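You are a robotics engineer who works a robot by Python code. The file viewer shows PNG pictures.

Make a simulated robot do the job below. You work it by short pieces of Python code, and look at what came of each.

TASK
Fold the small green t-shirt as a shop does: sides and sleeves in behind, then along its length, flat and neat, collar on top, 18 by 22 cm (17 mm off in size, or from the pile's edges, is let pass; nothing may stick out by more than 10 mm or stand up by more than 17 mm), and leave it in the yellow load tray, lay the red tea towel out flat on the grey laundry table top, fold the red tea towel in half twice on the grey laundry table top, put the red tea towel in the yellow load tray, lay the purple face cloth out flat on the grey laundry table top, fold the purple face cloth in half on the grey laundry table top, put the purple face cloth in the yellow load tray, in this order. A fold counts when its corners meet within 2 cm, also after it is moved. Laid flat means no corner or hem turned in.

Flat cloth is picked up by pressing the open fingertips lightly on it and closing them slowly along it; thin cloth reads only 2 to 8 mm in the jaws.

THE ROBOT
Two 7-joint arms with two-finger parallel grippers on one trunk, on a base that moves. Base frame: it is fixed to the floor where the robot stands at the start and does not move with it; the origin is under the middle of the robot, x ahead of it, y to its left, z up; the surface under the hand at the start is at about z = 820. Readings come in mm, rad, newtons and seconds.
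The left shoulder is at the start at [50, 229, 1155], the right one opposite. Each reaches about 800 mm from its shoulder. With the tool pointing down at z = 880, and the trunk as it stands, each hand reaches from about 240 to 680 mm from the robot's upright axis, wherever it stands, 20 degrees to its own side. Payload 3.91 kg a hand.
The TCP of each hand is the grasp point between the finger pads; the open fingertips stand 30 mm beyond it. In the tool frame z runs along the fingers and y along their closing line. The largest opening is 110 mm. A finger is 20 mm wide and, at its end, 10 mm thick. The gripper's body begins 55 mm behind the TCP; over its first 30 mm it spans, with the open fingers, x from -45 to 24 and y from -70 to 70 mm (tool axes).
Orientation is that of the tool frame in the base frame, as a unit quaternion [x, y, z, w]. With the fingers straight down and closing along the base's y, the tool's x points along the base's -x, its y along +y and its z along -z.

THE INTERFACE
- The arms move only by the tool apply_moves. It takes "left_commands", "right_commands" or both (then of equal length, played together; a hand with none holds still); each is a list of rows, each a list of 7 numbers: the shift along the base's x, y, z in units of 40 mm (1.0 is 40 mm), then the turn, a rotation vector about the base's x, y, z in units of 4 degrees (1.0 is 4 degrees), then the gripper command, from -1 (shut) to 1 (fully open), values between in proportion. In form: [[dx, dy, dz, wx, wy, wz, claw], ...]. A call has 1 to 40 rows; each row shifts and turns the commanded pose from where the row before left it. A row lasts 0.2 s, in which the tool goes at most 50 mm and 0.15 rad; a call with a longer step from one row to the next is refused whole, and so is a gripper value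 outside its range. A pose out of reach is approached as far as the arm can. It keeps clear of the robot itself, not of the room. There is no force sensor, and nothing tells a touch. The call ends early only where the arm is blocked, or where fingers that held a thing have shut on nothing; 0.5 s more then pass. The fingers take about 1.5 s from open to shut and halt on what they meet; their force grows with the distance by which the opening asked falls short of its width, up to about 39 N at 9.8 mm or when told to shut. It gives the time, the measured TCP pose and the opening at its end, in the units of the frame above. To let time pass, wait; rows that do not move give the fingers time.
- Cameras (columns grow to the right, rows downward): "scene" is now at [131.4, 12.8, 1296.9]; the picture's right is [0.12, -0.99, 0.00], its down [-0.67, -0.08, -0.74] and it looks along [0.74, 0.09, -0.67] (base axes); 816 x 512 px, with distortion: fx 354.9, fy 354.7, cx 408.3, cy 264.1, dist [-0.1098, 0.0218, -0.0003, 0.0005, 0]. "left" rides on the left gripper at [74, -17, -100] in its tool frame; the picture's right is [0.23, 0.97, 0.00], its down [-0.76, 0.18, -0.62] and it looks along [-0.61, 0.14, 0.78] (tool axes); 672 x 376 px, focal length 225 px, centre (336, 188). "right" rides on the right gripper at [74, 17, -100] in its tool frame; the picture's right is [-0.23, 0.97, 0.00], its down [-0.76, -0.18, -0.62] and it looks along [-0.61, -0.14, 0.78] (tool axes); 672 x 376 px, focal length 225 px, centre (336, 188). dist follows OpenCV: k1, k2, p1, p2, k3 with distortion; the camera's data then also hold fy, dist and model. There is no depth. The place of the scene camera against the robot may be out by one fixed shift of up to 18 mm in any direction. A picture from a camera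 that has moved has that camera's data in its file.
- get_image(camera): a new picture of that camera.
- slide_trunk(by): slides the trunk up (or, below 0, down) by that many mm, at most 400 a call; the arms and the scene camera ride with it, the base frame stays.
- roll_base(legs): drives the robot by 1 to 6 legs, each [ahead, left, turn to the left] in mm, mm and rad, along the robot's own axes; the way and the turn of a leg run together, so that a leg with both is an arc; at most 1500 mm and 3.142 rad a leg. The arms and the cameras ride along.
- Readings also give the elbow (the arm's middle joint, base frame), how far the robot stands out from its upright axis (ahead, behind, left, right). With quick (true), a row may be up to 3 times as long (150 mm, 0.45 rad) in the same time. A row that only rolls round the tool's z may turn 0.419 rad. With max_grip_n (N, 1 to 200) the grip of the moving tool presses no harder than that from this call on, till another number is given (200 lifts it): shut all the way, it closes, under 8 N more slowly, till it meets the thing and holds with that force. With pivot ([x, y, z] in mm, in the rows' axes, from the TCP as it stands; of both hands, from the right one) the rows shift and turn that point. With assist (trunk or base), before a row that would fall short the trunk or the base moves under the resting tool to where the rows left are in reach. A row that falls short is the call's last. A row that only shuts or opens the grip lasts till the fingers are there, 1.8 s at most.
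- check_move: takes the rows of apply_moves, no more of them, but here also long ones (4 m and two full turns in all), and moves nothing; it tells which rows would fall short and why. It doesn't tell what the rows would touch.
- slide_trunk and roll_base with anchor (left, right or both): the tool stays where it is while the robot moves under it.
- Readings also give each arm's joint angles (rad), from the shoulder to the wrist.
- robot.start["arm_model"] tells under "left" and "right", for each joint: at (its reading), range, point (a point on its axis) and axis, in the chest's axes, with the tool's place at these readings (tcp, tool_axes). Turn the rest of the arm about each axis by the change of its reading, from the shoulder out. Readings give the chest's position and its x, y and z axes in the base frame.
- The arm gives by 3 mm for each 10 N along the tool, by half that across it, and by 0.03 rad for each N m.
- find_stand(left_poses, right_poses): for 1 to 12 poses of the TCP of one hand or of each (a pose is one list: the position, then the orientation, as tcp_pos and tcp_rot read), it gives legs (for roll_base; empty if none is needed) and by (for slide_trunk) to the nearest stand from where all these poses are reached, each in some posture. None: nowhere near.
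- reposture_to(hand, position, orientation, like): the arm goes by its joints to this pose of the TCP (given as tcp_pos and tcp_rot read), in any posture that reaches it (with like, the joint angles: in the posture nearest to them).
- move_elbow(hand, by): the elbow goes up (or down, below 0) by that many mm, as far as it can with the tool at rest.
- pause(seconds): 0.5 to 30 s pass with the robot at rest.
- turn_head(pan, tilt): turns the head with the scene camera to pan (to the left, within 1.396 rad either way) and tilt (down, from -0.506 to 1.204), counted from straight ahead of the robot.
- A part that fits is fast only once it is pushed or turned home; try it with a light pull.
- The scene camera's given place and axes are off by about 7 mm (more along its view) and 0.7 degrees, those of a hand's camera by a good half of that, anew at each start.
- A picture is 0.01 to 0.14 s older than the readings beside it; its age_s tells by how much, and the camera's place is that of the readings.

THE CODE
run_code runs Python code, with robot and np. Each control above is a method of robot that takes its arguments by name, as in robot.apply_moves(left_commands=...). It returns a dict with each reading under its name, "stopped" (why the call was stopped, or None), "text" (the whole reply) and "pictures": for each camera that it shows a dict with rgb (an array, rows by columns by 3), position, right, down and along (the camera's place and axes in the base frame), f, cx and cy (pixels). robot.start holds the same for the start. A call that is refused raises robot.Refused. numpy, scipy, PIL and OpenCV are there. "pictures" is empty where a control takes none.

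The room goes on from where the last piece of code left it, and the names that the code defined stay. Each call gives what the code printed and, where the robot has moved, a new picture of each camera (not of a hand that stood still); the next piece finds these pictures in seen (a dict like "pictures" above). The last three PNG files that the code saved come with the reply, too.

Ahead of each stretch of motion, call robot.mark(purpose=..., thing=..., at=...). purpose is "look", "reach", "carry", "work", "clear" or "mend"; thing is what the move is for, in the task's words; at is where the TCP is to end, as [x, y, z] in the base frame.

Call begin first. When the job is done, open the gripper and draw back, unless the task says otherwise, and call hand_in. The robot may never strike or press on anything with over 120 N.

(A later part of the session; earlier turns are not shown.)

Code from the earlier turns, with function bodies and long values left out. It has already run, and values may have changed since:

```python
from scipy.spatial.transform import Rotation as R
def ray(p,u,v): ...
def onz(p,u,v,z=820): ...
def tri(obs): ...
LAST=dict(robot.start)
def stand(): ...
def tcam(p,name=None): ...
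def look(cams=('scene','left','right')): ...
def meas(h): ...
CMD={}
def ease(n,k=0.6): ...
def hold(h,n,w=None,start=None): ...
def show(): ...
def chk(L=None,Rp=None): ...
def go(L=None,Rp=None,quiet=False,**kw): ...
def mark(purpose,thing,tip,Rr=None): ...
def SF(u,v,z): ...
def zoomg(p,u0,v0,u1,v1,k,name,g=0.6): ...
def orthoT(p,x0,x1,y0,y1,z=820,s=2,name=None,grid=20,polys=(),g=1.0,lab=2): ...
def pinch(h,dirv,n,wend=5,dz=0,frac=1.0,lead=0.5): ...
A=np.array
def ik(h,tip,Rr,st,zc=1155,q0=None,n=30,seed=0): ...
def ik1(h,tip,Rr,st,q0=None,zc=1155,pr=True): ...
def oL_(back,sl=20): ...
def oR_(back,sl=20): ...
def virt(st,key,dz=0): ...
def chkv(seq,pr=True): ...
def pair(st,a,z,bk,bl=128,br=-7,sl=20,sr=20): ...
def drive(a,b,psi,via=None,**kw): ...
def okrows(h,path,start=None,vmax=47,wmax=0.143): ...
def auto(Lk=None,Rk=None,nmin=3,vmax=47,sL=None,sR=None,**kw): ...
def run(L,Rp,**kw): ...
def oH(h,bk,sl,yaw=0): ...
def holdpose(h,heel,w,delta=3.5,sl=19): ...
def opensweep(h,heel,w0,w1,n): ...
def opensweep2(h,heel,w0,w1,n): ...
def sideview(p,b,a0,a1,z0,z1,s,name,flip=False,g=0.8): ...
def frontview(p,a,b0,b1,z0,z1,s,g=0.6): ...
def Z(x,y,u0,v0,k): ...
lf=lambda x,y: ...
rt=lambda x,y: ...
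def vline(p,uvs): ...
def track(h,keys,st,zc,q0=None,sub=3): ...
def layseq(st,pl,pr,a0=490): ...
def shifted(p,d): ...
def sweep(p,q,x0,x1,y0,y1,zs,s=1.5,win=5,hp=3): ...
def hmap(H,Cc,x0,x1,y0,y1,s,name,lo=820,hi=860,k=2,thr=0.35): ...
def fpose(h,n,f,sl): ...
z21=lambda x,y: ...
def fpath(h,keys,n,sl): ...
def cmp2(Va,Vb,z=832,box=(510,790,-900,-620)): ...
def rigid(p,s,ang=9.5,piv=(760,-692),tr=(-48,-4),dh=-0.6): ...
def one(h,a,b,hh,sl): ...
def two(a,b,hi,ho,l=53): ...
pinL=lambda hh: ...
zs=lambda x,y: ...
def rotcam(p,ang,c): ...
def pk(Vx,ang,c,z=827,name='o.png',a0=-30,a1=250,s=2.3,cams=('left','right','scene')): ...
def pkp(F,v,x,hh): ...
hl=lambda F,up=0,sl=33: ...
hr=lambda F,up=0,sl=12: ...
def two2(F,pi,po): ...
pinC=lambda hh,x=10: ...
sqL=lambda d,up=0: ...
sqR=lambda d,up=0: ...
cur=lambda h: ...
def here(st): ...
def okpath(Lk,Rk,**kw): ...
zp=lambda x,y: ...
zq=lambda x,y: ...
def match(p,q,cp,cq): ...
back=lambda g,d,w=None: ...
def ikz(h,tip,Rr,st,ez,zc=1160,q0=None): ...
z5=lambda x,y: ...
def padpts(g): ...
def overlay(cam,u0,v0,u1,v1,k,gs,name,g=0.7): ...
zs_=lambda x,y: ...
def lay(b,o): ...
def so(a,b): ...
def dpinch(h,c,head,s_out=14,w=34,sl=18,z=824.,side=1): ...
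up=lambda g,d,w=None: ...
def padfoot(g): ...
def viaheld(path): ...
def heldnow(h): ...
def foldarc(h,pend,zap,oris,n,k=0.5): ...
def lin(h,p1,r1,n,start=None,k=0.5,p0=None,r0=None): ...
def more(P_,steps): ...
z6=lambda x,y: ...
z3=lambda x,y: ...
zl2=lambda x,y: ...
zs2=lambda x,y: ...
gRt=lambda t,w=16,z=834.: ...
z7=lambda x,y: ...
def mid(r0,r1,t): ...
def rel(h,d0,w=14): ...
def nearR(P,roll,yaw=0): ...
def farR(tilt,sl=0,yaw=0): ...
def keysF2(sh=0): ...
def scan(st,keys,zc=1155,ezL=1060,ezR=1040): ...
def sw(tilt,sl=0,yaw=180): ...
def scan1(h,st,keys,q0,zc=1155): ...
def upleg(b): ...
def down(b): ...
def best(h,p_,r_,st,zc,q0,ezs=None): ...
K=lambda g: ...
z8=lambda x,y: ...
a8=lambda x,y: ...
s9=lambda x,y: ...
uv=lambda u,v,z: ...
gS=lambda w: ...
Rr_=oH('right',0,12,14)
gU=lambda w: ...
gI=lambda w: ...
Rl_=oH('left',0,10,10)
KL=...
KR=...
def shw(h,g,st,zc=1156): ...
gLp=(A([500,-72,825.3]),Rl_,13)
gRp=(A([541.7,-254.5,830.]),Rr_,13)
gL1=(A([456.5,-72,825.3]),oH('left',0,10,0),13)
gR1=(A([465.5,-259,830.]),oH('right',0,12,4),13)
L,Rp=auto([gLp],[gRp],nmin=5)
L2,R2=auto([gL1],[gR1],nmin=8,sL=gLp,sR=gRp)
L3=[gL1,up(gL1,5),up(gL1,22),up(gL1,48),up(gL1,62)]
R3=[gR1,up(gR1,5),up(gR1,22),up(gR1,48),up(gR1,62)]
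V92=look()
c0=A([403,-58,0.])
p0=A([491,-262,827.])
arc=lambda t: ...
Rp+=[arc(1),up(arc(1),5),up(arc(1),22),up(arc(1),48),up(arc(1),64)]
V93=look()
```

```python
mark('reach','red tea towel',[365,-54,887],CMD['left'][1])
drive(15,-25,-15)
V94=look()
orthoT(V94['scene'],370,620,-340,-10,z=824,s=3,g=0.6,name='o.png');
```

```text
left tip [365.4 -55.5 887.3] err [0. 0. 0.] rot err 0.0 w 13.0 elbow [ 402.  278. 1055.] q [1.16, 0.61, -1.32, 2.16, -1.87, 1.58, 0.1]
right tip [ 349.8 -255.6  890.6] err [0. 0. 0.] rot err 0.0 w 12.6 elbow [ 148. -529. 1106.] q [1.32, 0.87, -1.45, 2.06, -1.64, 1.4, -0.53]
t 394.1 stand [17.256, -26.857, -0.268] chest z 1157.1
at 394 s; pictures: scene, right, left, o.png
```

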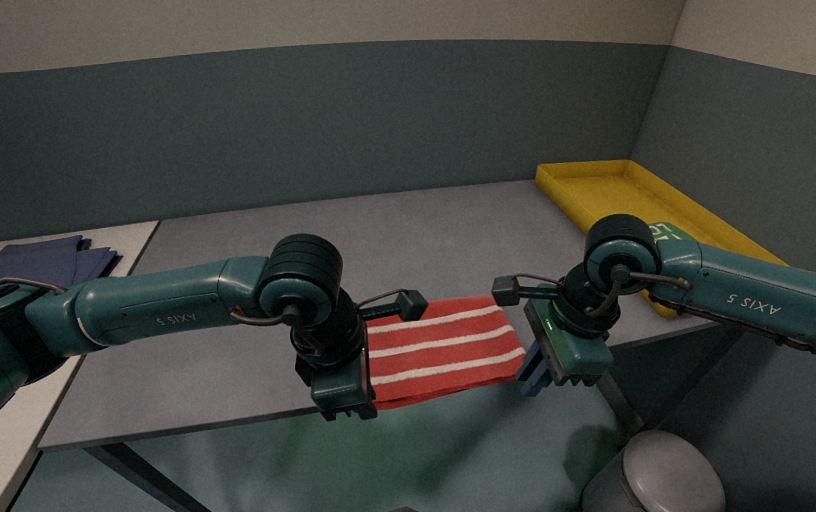

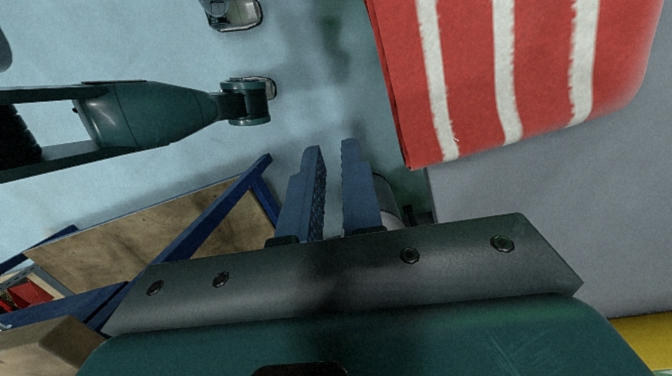

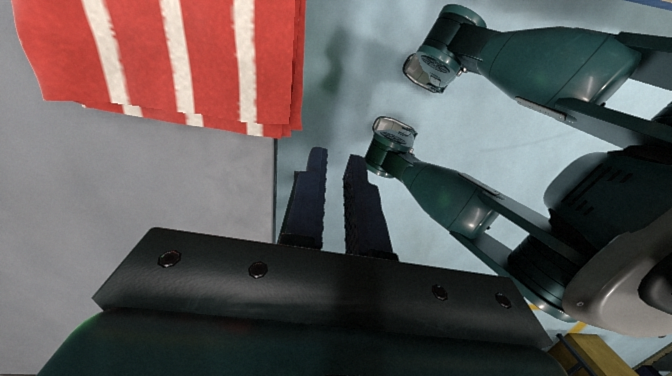

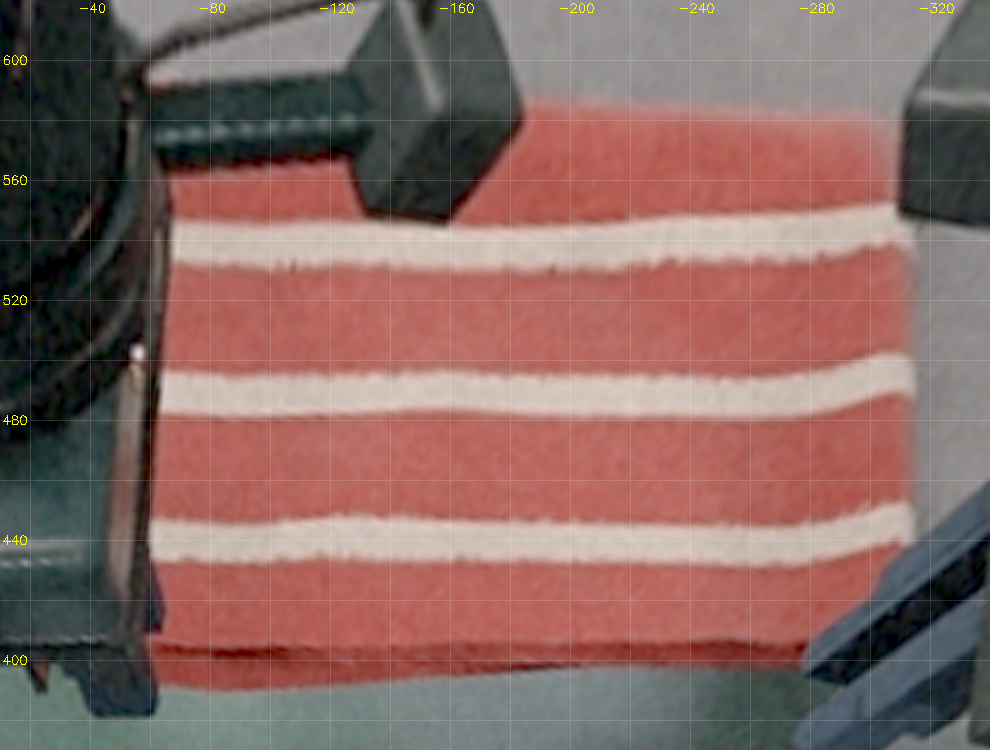

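```python
orthoT(V94['left'],380,470,-130,-20,z=820,s=8,g=0.6,name='a.png',grid=10,lab=1);
orthoT(V94['right'],380,470,-340,-230,z=821,s=8,g=0.6,name='b.png',grid=10,lab=1);
print(V94['left']['position'],V94['right']['position'])
zoomg(V94['right'],380,110,450,190,10,'c.png',g=0.6)
zoomg(V94['left'],260,100,320,150,14,'d.png',g=0.6)
```

```text
[ 379.1 -111.6 1022.2] [ 373.2 -215.7 1026.6]
at 394 s; pictures: b.png, c.png, d.png
```

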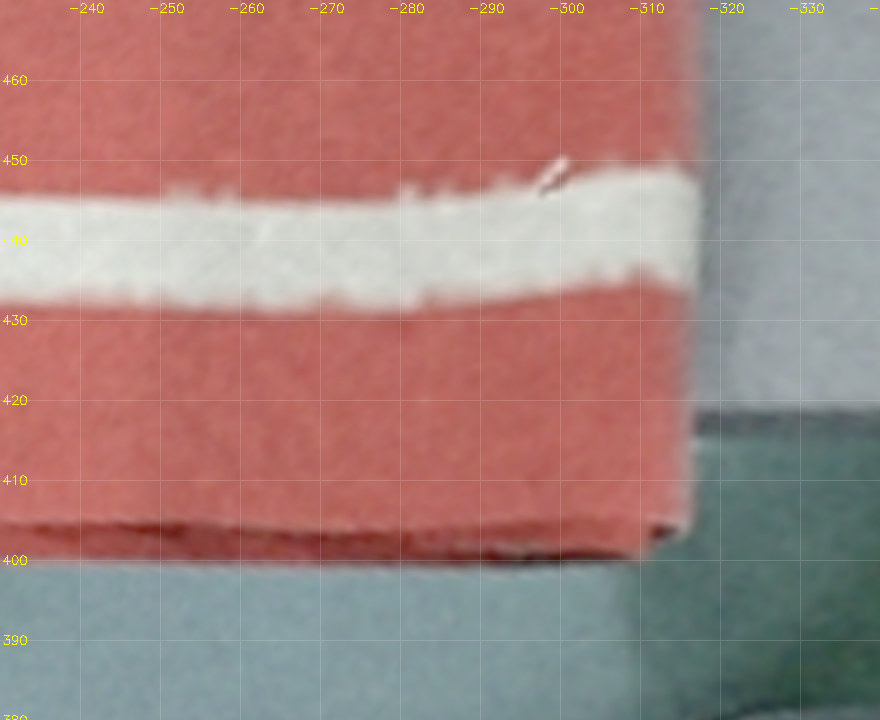

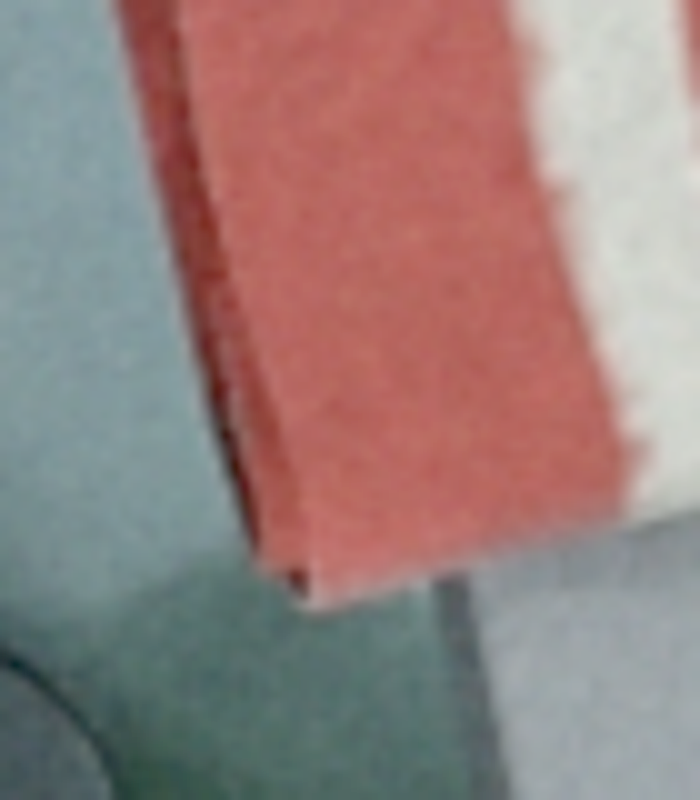

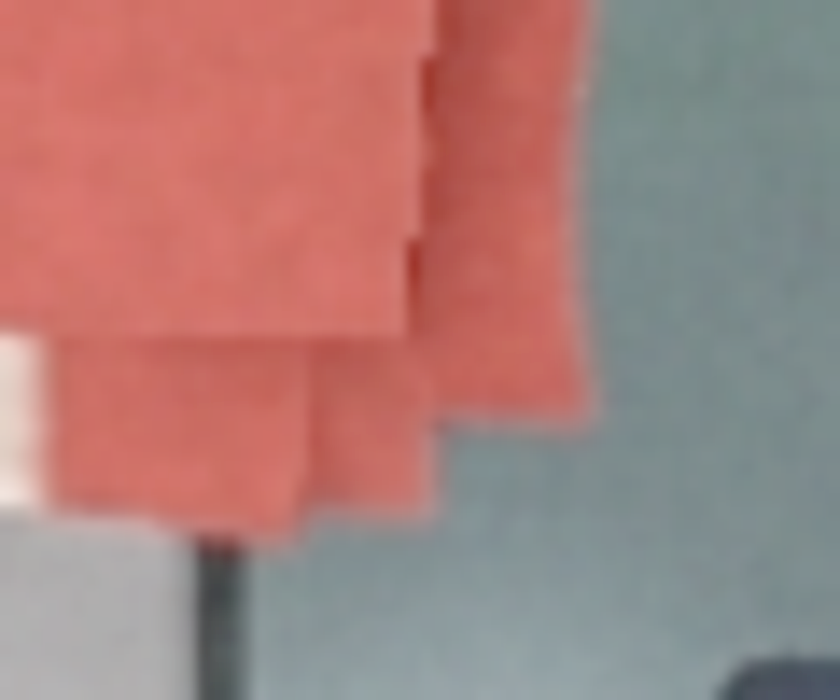

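```python
lc=V94['left']
for k,(x,y,z) in {'NL':(598,422,815),'FL':(437,520,820),'FR':(300,545,824),'NR':(410,337,826),'edge':(195,600,819)}.items(): print(k,onz(lc,*Z(x,y,260,100,14),z))
orthoT(V94['left'],380,470,-130,-20,z=820,s=8,g=0.6,name='a.png',grid=10,lab=1);
```

```text
NL [394.  -55.8 815. ]
FL [403.4 -49.3 820. ]
FR [411.4 -47.8 824. ]
NR [404.9 -62.3 826. ]
edge [418.8 -41.5 819. ]
at 394 s; pictures: a.png
```

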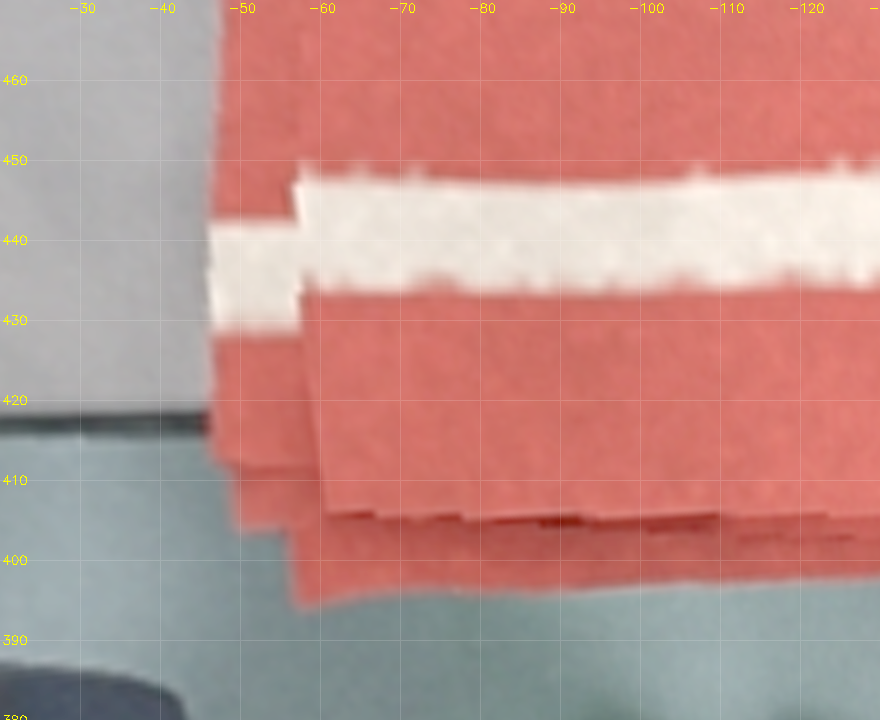

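```python
def eg(h,a,z,b,w,p,sl=0,yaw=0):
    """pose from the lower finger's leading inner corner (a,z), tip-centre b"""
    Rr=oH(h,-p,sl,yaw);Ry=R.from_euler('z',yaw,degrees=True);pr=np.radians(p)
    n=Ry.apply([np.cos(pr),0,np.sin(pr)]);g=Ry.apply([np.sin(pr),0,-np.cos(pr)])
    return (A([a,b,z])+n*w/2-g*10*abs(np.sin(np.radians(sl))),Rr,w)
def scoop(h,b,p,sl,dz=0,da=0,pend=3):
    t=np.tan(np.radians(p));zo=10*np.sin(np.radians(p))+821.5
    a0=410+da;z0=815-(a0-386-da)/t+dz
    w0=min(70,(836+dz-z0)/np.sin(np.radians(p)))
    ks=[(a0,z0,w0),(a0,z0+(817+dz-z0)*.5,w0*.85),(a0+1,817+dz,w0*.68),(a0+4,zo-4+dz,28),(a0+11,zo+dz,22),(a0+19,zo+dz,17),(a0+25,zo+dz,13)]
    return [eg(h,a,z,b,w,p,sl) for a,z,w in ks]
for pL,pR in[(50,45),(50,40),(45,35)]:
    SL=scoop('left',-84,pL,35);SR=scoop('right',-291,pR,0,dz=2,da=1)
    print(pL,pR,np.round(SL[0][0]),round(SL[0][2]),np.round(SR[0][0]),round(SR[0][2]))
    L,Rp=auto([back(SL[0],55),SL[0]],[back(SR[0],55),SR[0]],nmin=8)
    print(len(L));chk(L+SL[1:],Rp+SR[1:])
    st=stand();st=(st[0],st[1],np.degrees(st[2]))
    print(best('right',SR[0][0],SR[0][1],st,1156,LAST['right_joint angles'],[950,1000,1050,1100]),best('right',back(SR[0],55)[0],SR[0][1],st,1156,LAST['right_joint angles'],[950,1000,1050,1100]))
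    print(best('left',SL[0][0],SL[0][1],st,1156,LAST['left_joint angles'],[950,1000,1050,1100]))
```

```text
50 45 [423. -84. 819.] 54 [ 434. -291.  816.] 64
12
left hand would fall short: row 7, 8, 9 (row 7: joint 4, 5 at its end (1 is at the shoulder); short by 10.0 mm and 0.122 rad; another posture of the arm reaches the last pose; with assist the robot looks for a place from which the rows are in reach)
right hand would fall short: row 10 (row 10: joint 5 at its end (1 is at the shoulder); short by 7.0 mm and 0.0 rad; another posture of the arm reaches the last pose; with assist the robot looks for a place from which the rows are in reach)
['950:-0.05/j5', '1000:-0.04/j5', '1050:-0.05/j5', '1100:-0.07/j5'] ['950:-0.02/j5', '1000:-0.01/j5', '1050:-0.01/j5', '1100:-0.03/j5']
['950:-0.53/j5', '1000:-0.56/j5', '1050:-0.56/j5', '1100:-0.54/j5']
50 40 [423. -84. 819.] 54 [ 438. -291.  811.] 70
12
left hand would fall short: row 7, 8, 9 (row 7: joint 4, 5 at its end (1 is at the shoulder); short by 10.0 mm and 0.122 rad; another posture of the arm reaches the last pose; with assist the robot looks for a place from which the rows are in reach)
['950:0.06/j5', '1000:0.10/j5', '1050:0.11/j5', '1100:0.10/j5'] ['950:0.10/j5', '1000:0.14/j5', '1050:0.16/j5', '1100:0.16/j5']
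['950:-0.53/j5', '1000:-0.56/j5', '1050:-0.56/j5', '1100:-0.54/j5']
45 35 [428. -84. 818.] 64 [ 440. -291.  803.] 70
11
left hand would fall short: row 7, 8 (row 7: joint 5 at its end (1 is at the shoulder); short by 12.0 mm and 0.14 rad; another posture of the arm reaches the last pose; with assist the robot looks for a place from which the rows are in reach)
['950:0.15/j5', '1000:0.21/j5', '1050:0.24/j5', '1100:0.26/j5'] ['950:0.19/j5', '1000:0.26/j5', '1050:0.29/j4', '1100:0.29/j4']
['950:-0.37/j5', '1000:-0.41/j5', '1050:-0.44/j5', '1100:-0.46/j5']
at 394 s; pictures: scene
```

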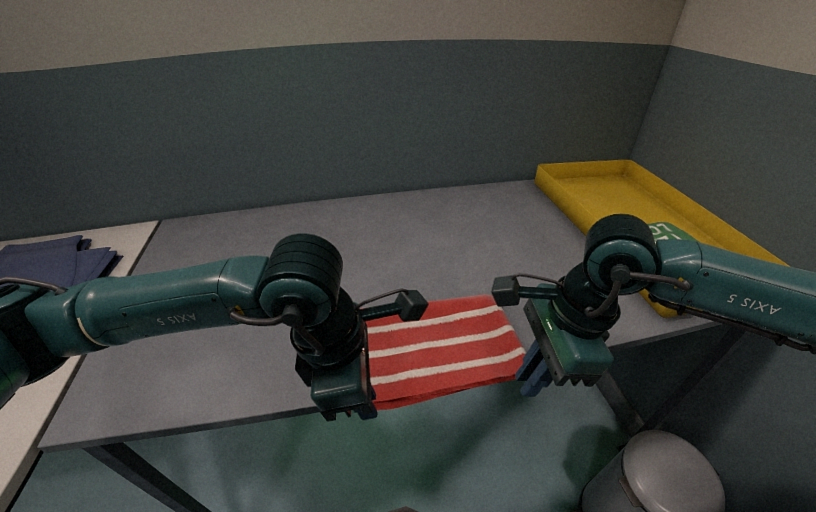

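```python
st=stand();st=(st[0],st[1],np.degrees(st[2]))
for zc in (1156,1260,1360):
    print('zc',zc)
    for p,sl,yw in[(50,35,0),(45,35,0),(50,20,-20),(45,20,-20),(50,0,-42),(45,0,-42),(40,0,-42),(45,35,-20),(35,35,0)]:
        g=eg('left',410,795,-84,54,p,sl,yw)
        print('  ',p,sl,yw,best('left',g[0],g[1],st,zc,LAST['left_joint angles'],[zc-200,zc-150,zc-100,zc-50]))
    g=eg('right',410,795,-291,54,48,0,0);print('   R48',best('right',g[0],g[1],st,zc,LAST['right_joint angles'],[zc-200,zc-150,zc-100,zc-50]))
```

```text
zc 1156
   50 35 0 ['956:-0.53/j5', '1006:-0.56/j5', '1056:-0.56/j5', '1106:-0.54/j5']
   45 35 0 ['956:-0.38/j5', '1006:-0.42/j5', '1056:-0.45/j5', '1106:-0.46/j5']
   50 20 -20 ['956:-0.32/j5', '1006:-0.36/j5', '1056:-0.38/j5', '1106:-0.40/j5']
   45 20 -20 ['956:-0.16/j5', '1006:-0.19/j5', '1056:-0.22/j5', '1106:-0.25/j5']
   50 0 -42 ['956:-0.29/j5', '1006:-0.28/j5', '1056:-0.28/j5', '1106:-0.27/j5']
   45 0 -42 ['956:-0.15/j5', '1006:-0.13/j5', '1056:-0.12/j5', '1106:-0.11/j5']
   40 0 -42 ['956:-0.02/j5', '1006:0.02/j5', '1056:0.04/j5', '1106:0.05/j5']
   45 35 -20 ['956:0.14/j5', '1006:-0.05/j5', '1056:-0.28/j5', '1106:-0.52/j5']
   35 35 0 ['956:-0.08/j5', '1006:-0.13/j5', '1056:-0.18/j5', '1106:-0.25/j5']
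   R48 ['956:-0.13/j5', '1006:-0.15/j5', '1056:-0.16/j5', '1106:-0.19/j5']
zc 1260
   50 35 0 ['1060:-0.82/j5', '1110:-0.78/j5', '1160:-0.68/j5', '1210:-0.46/j5']
   45 35 0 ['1060:-0.69/j5', '1110:-0.70/j5', '1160:-0.66/j5', '1210:-0.55/j5']
   50 20 -20 ['1060:-0.62/j5', '1110:-0.64/j5', '1160:-0.62/j5', '1210:-0.54/j5']
   45 20 -20 ['1060:-0.44/j5', '1110:-0.49/j5', '1160:-0.51/j5', '1210:-0.51/j5']
   50 0 -42 ['1060:-0.53/j5', '1110:-0.52/j5', '1160:-0.49/j5', '1210:-0.42/j5']
   45 0 -42 ['1060:-0.37/j5', '1110:-0.36/j5', '1160:-0.35/j5', '1210:-0.33/j5']
   40 0 -42 ['1060:-0.21/j5', '1110:-0.20/j5', '1160:-0.20/j5', '1210:-0.20/j5']
   45 35 -20 ['1060:-0.30/j5', '1110:-0.73/j5', '1160:-0.94/j5', '1210:-4.13/j5']
   35 35 0 ['1060:-0.37/j5', '1110:-0.47/j5', '1160:-0.54/j5', '1210:-0.57/j5']
   R48 ['1060:-0.39/j5', '1110:-0.43/j5', '1160:-0.45/j5', '1210:-0.45/j5']
zc 1360
   50 35 0 ['1160:-0.95/j5', '1210:-0.64/j5', '-', '-']
   45 35 0 ['1160:-0.92/j5', '1210:-0.72/j5', '-', '-']
   50 20 -20 ['1160:-0.86/j5', '1210:-0.71/j5', '-', '-']
   45 20 -20 ['1160:-0.73/j5', '1210:-0.68/j5', '1260:-0.69/j3', '-']
   50 0 -42 ['1160:-0.72/j5', '1210:-0.59/j5', '1260:-0.73/j3', '-']
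   45 0 -42 ['1160:-0.57/j5', '1210:-0.50/j5', '1260:-0.44/j3', '-']
   40 0 -42 ['1160:-0.40/j5', '1210:-0.37/j5', '1260:-0.32/j5', '-']
   45 35 -20 ['1160:-1.27/j5', '1210:-1.21/j5', '-', '-']
   35 35 0 ['1160:-0.74/j5', '1210:-0.75/j5', '1260:-0.67/j3', '-']
   R48 ['1160:-0.67/j5', '1210:-0.63/j5', '1260:-0.51/j3', '-']
at 394 s; pictures: none, as the robot has not moved
```

```python
def lo(h,P,w,p,yaw):
    Rr=oH(h,-p,0,yaw);pr=np.radians(p);n=R.from_euler('z',yaw,degrees=True).apply([np.cos(pr),0,np.sin(pr)])
    return (A(P,float)+n*w/2,Rr,w)
dL=A([np.cos(np.radians(42)),-np.sin(np.radians(42)),0]);PL=A([403,-59,0.])
SL=[lo('left',PL+dL*s+[0,0,z],w,38,-42) for s,z,w in[(7,790,75),(7,800,62),(7,811,48),(8,821,36),(12,827,27),(19,829,20),(25,829,14)]]
SR=[lo('right',[a,-291,z],w,40,0) for a,z,w in[(413,800,66),(413,808,56),(413,816,46),(414,824,36),(418,829,27),(424,831,20),(430,831,14)]]
L,Rp=auto([back(SL[0],48)],[back(SR[0],42)],nmin=6)
L2,R2=auto([SL[0]],[SR[0]],nmin=3,sL=L[-1],sR=Rp[-1])
gLc=(SL[-1][0]+[0,0,-1],oH('left',-5,38,0),10);gRc=(SR[-1][0]+[-2,0,-4],oH('right',-5,0,0),0)
L3,R3=auto([gLc],[gRc],nmin=4,sL=SL[-1],sR=SR[-1])
print(len(L),len(L2),len(L3));r=chk(L+L2+SL[1:]+L3,Rp+R2+SR[1:]+R3)
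if 'every row' in r['text']:
    mark('reach','red tea towel',SL[0][0],SL[0][1])
    run(L,Rp);V95=look()
    overlay(V95['left'],200,20,480,260,4,[SL[0],SL[-1]],'a.png');overlay(V95['right'],200,20,480,260,4,[SR[0],SR[-1]],'b.png')
```

```text
9 3 9
every row is in reach
every row is in reach
left tip [408.3 -63.7 851. ] err [ 0.1 -0.   0.1] rot err 0.2 w 75.0 elbow [ 380.  318. 1045.] q [1.09, 0.75, -1.64, 2.34, -2.71, 1.28, -0.33]
right tip [ 411.8 -291.1  853.5] err [ 0.6 -0.1  0.1] rot err 0.2 w 65.9 elbow [ 107. -538. 1071.] q [1.11, 0.96, -1.58, 2.24, -2.68, 1.13, -0.33]
t 397.0 stand [16.77, -26.702, -0.268] chest z 1157.0
at 397 s; pictures: scene, right, left, a.png, b.png
```

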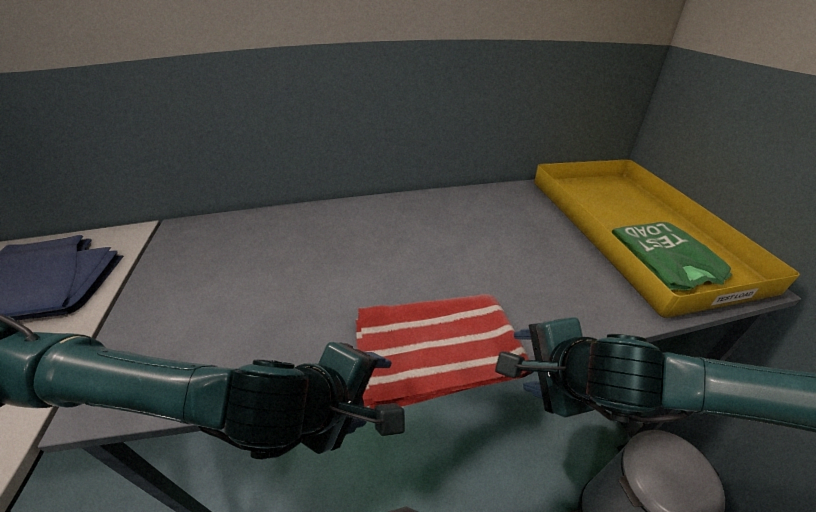

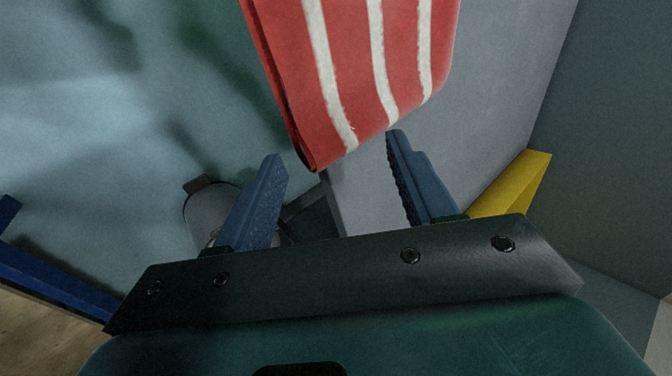

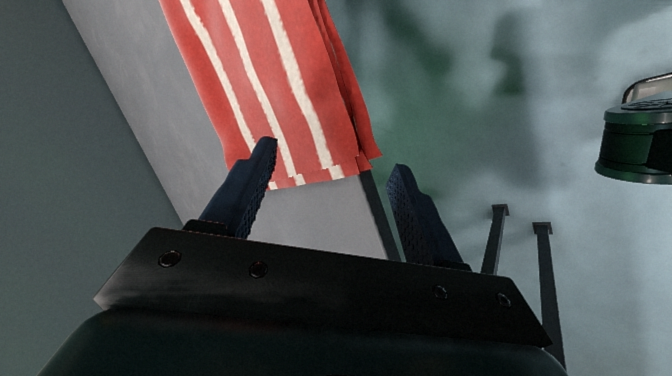

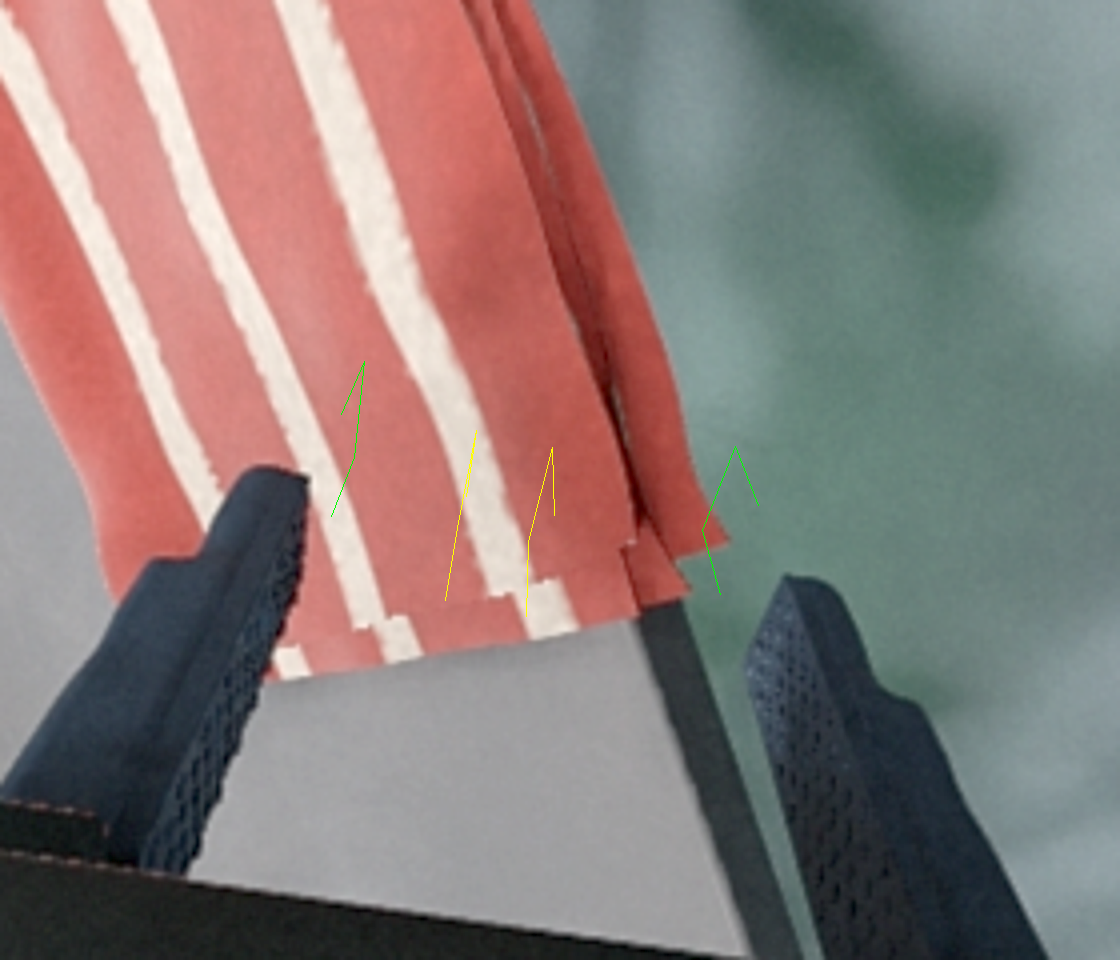

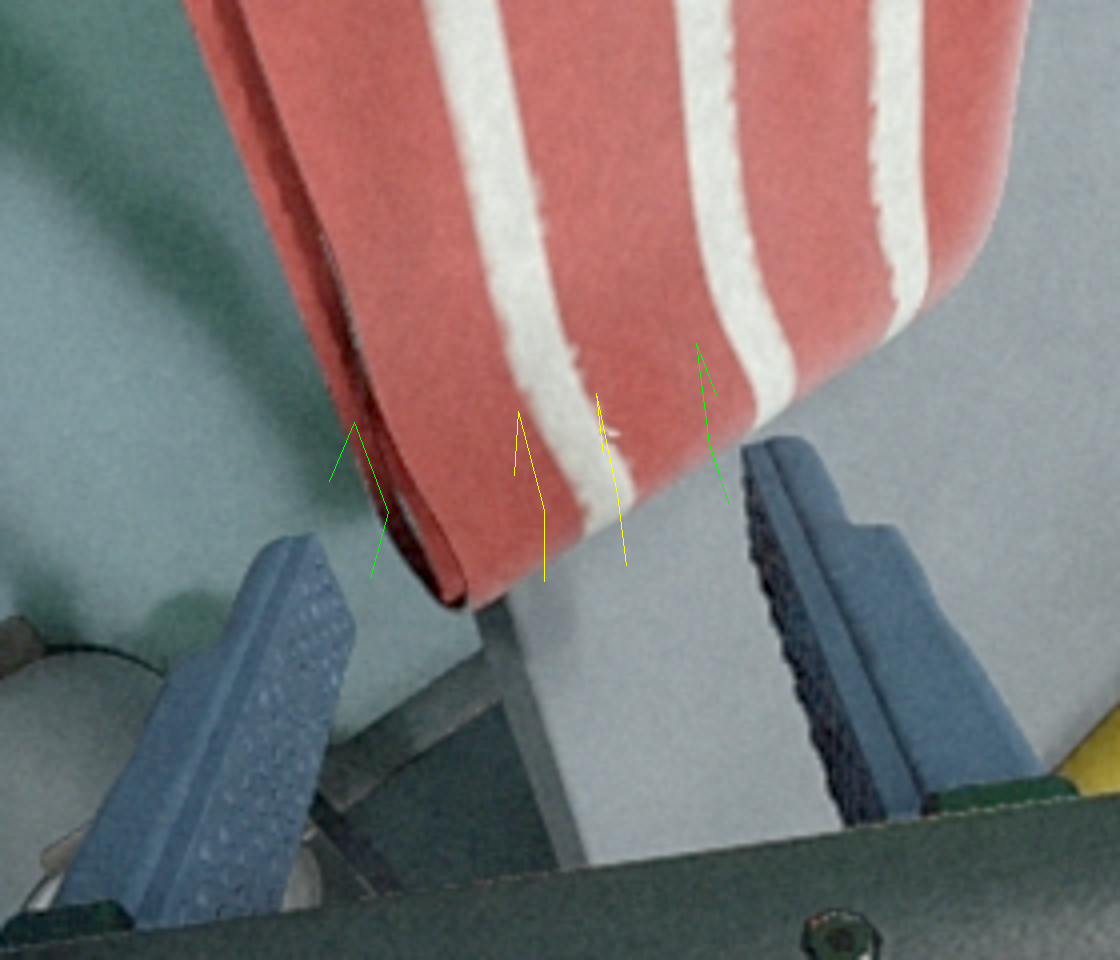

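```python
l4,l5,r4,r5=V94['left'],V95['left'],V94['right'],V95['right']
X={}
for k,p4,p5 in[('NL',(598,422),(732,542)),('FL',(437,520),(692,594)),('FR',(300,545),(638,617)),('NR',(410,337),(637,540))]:
    X[k],e=tri([(l4,*Z(*p4,260,100,14)),(l5,*Z(*p5,200,20,4))]);n=SL[0][1].apply([0,1,0]);n*=np.sign(n[2])
    print(k,X[k],e,'above lower face',round((X[k]-SL[0][0])@n+SL[0][2]/2,1))
print(tri([(r4,*Z(305,600,380,110,10)),(r5,*Z(470,608,200,20,4))]),tri([(r4,*Z(258,568,380,110,10)),(r5,*Z(438,598,200,20,4))]))
for z in(815,819,822): print(z,onz(r5,*Z(375,492,200,20,4),z),onz(r5,*Z(590,864,200,20,4),z),onz(l5,*Z(745,950,200,20,4),z))
```

```text
NL [393.9 -56.3 816. ] [array([ 0.1, -0.2]), array([-0. ,  0.3])] above lower face 3.7
FL [403.5 -49.1 818.9] [array([ 0. , -0.2]), array([0. , 0.2])] above lower face 7.3
FR [410.8 -48.9 827.1] [array([ 0. , -0.1]), array([0. , 0.1])] above lower face 16.6
NR [404.6 -62.9 828.2] [array([ 0., -0.]), array([0., 0.])] above lower face 21.0
(array([ 400.6, -301.2,  846.4]), [array([ 0.4, -1.6]), array([0. , 2.1])]) (array([ 398.1, -299.5,  841.3]), [array([ 0.4, -1.5]), array([0., 2.])])
815 [ 405.7 -288.6  815. ] [ 425.3 -415.3  815. ] [422.3  33.3 815. ]
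819 [ 404.1 -286.7  819. ] [ 423.1 -410.   819. ] [419.2  30.1 819. ]
822 [ 402.8 -285.3  822. ] [ 421.5 -406.   822. ] [416.9  27.8 822. ]
at 397 s; pictures: none, as the robot has not moved
```

```python
SR=[lo('right',[a,-291,z],w,40,0) for a,z,w in[(413.5,803,66),(413.5,811,56),(413.5,819,46),(414,827,36),(418,832,27),(424,834,20),(430,834,14)]]
L2,R2=auto([SL[0]],[SR[0]],nmin=4)
mark('reach','red tea towel',SL[-1][0],SL[-1][1])
run(L2+SL[1:],R2+SR[1:]);V96=look()
zoomg(V96['left'],230,60,450,260,5,'a.png');zoomg(V96['right'],230,60,450,260,5,'b.png')
```

```text
every row is in reach
left tip [425.3 -78.6 833.2] err [-0.4  0.9 -0.1] rot err 0.2 w 14.1 elbow [ 382.  306. 1036.] q [1.07, 0.7, -1.64, 2.23, -2.73, 1.23, -0.36]
right tip [ 435.6 -291.2  838.4] err [ 0.3 -0.2 -0.1] rot err 0.3 w 14.5 elbow [ 121. -530. 1066.] q [1.11, 0.91, -1.6, 2.14, -2.69, 1.08, -0.34]
t 399.4 stand [16.77, -26.702, -0.268] chest z 1157.8
at 399 s; pictures: scene, right, left, a.png, b.png
```

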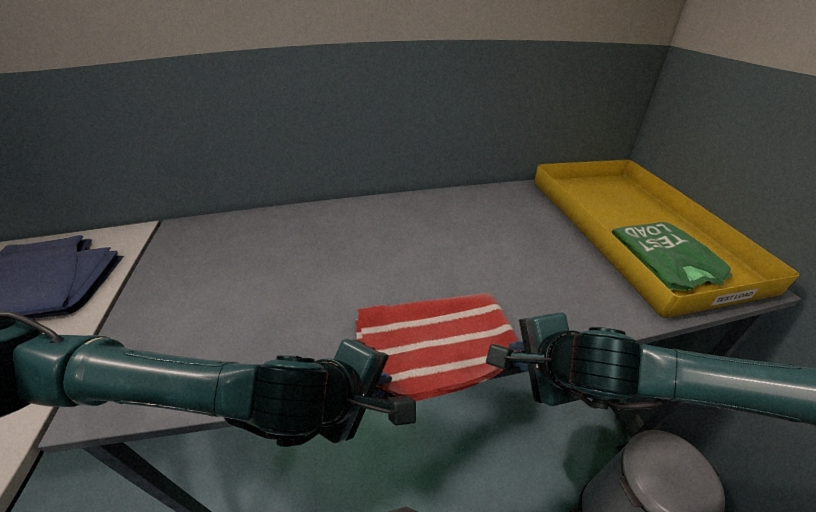

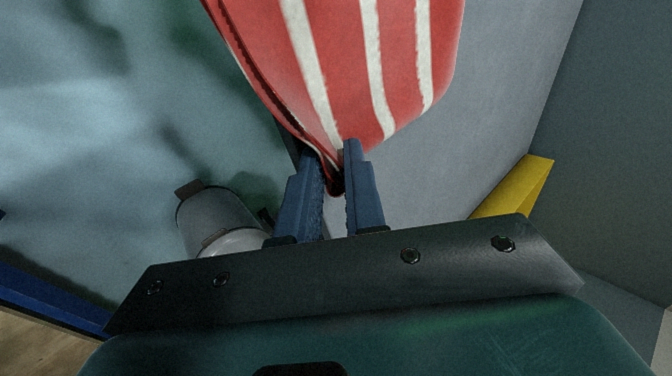

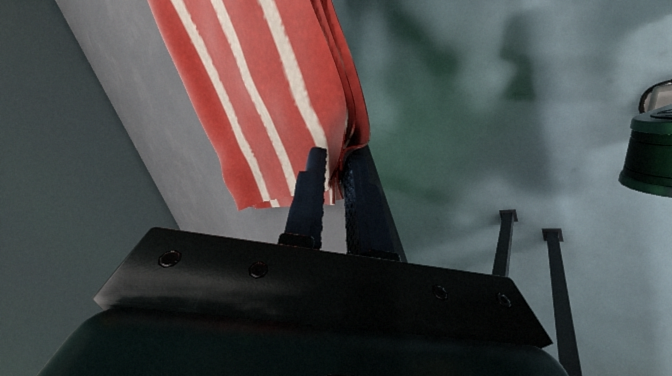

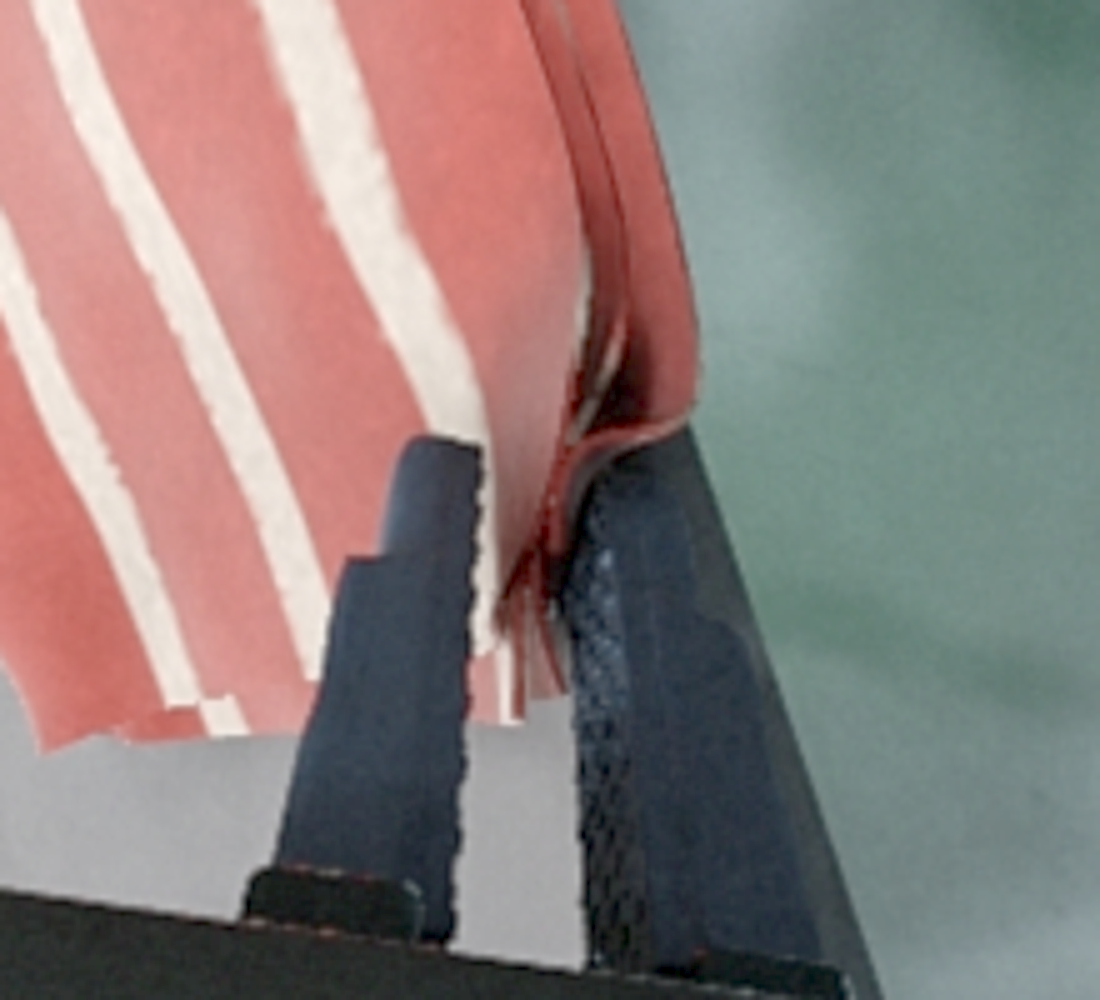

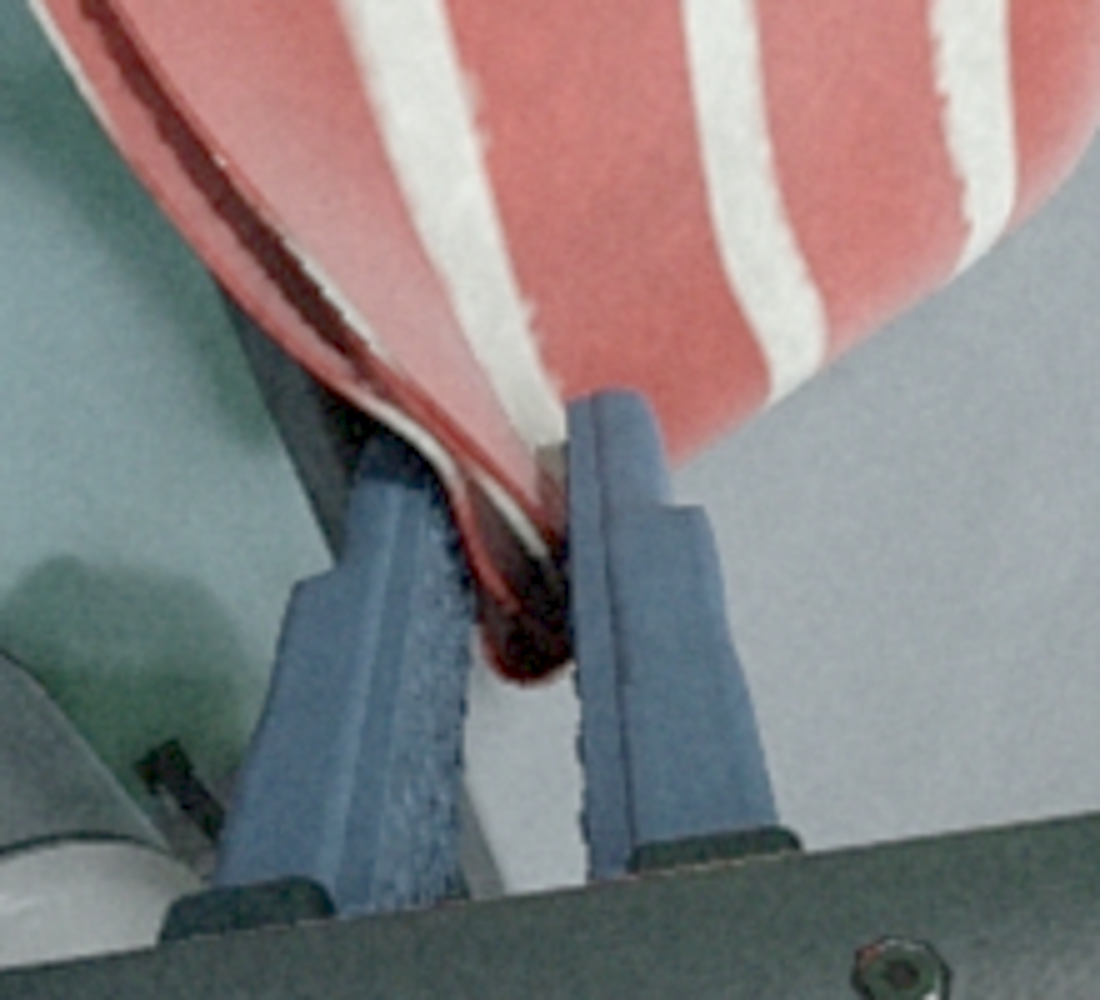

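```python
def intool(h,cam,u,v,xl):
    p_,r_=meas(h);o,d=ray(cam,u,v);o=r_.inv().apply(o-p_);d=r_.inv().apply(d);return o+d*(xl-o[0])/d[0]
l6=V96['left']
zoomg(l6,310,135,360,215,14,'a.png',g=0.5)
for k,xy,xl in[('NR',(495,640),2),('FR',(520,722),-12.7),('FL',(535,697),-7.7),('NL',(565,695),0),('hem top at pad right',(530,560),10),('hem bot',(560,490),10),('tip R',(605,475),10),('tip L',(560,600),-10),('uptip',(480,447),10)]:
    print(k,intool('left',l6,*Z(*xy,230,60,5),xl))
for k,xy,xl in[('loop',(525,685),-20),('hem',(520,530),10),('hem bot',(455,480),10),('tipR',(570,405),10)]:
    print(k,intool('right',V96['right'],*Z(*xy,230,60,5),xl))
```

```text
NR [  2.   -4.4 -27.4]
FR [-12.7   1.7 -23.6]
FL [ -7.7   2.4 -24.4]
NL [  0.    3.9 -32.1]
hem top at pad right [ 10.   -2.4 -22.8]
hem bot [10.   1.2 -6.8]
tip R [10.   7.1 -1. ]
tip L [-10.    6.3  -1.1]
uptip [10.  -8.8 -0.5]
loop [-20.   -3.6 -16.8]
hem [ 10.    3.  -28.5]
hem bot [ 10.   -4.5 -15.8]
tipR [10.   8.8 -3.8]
at 399 s; pictures: a.png
```

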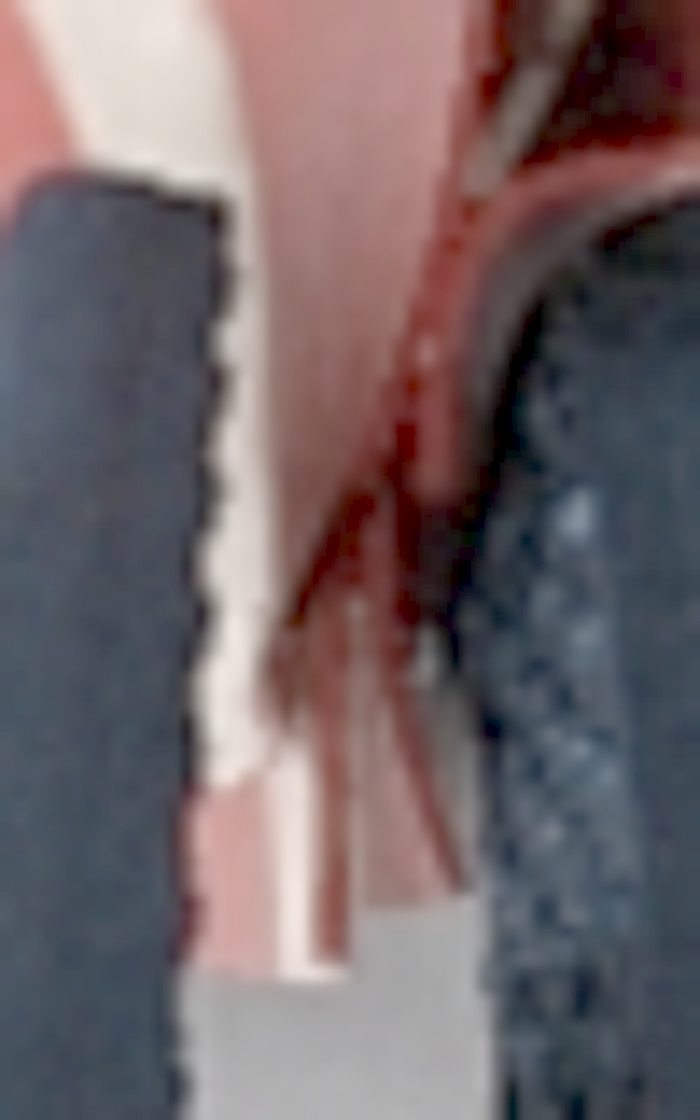

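```python
gL0=(CMD['left'][0],CMD['left'][1],0);gR0=(CMD['right'][0],CMD['right'][1],0)
mark('carry','red tea towel',[500,-79,1030],gL0[1])
go([gL0],[gR0])
V97=look();zoomg(V97['left'],290,120,380,220,10,'a.png',g=0.5)
```

```text
left tip [425.6 -79.1 833.7] err [-0.1  0.3  0.4] rot err 0.4 w 4.2 elbow [ 382.  306. 1036.] q [1.07, 0.7, -1.63, 2.23, -2.74, 1.23, -0.35]
right tip [ 436.5 -291.6  838.2] err [ 1.1 -0.6 -0.3] rot err 0.3 w 4.2 elbow [ 121. -530. 1066.] q [1.11, 0.91, -1.6, 2.13, -2.68, 1.08, -0.34]
t 400.5 stand [16.77, -26.702, -0.268] chest z 1157.8
at 401 s; pictures: scene, right, left, a.png
```

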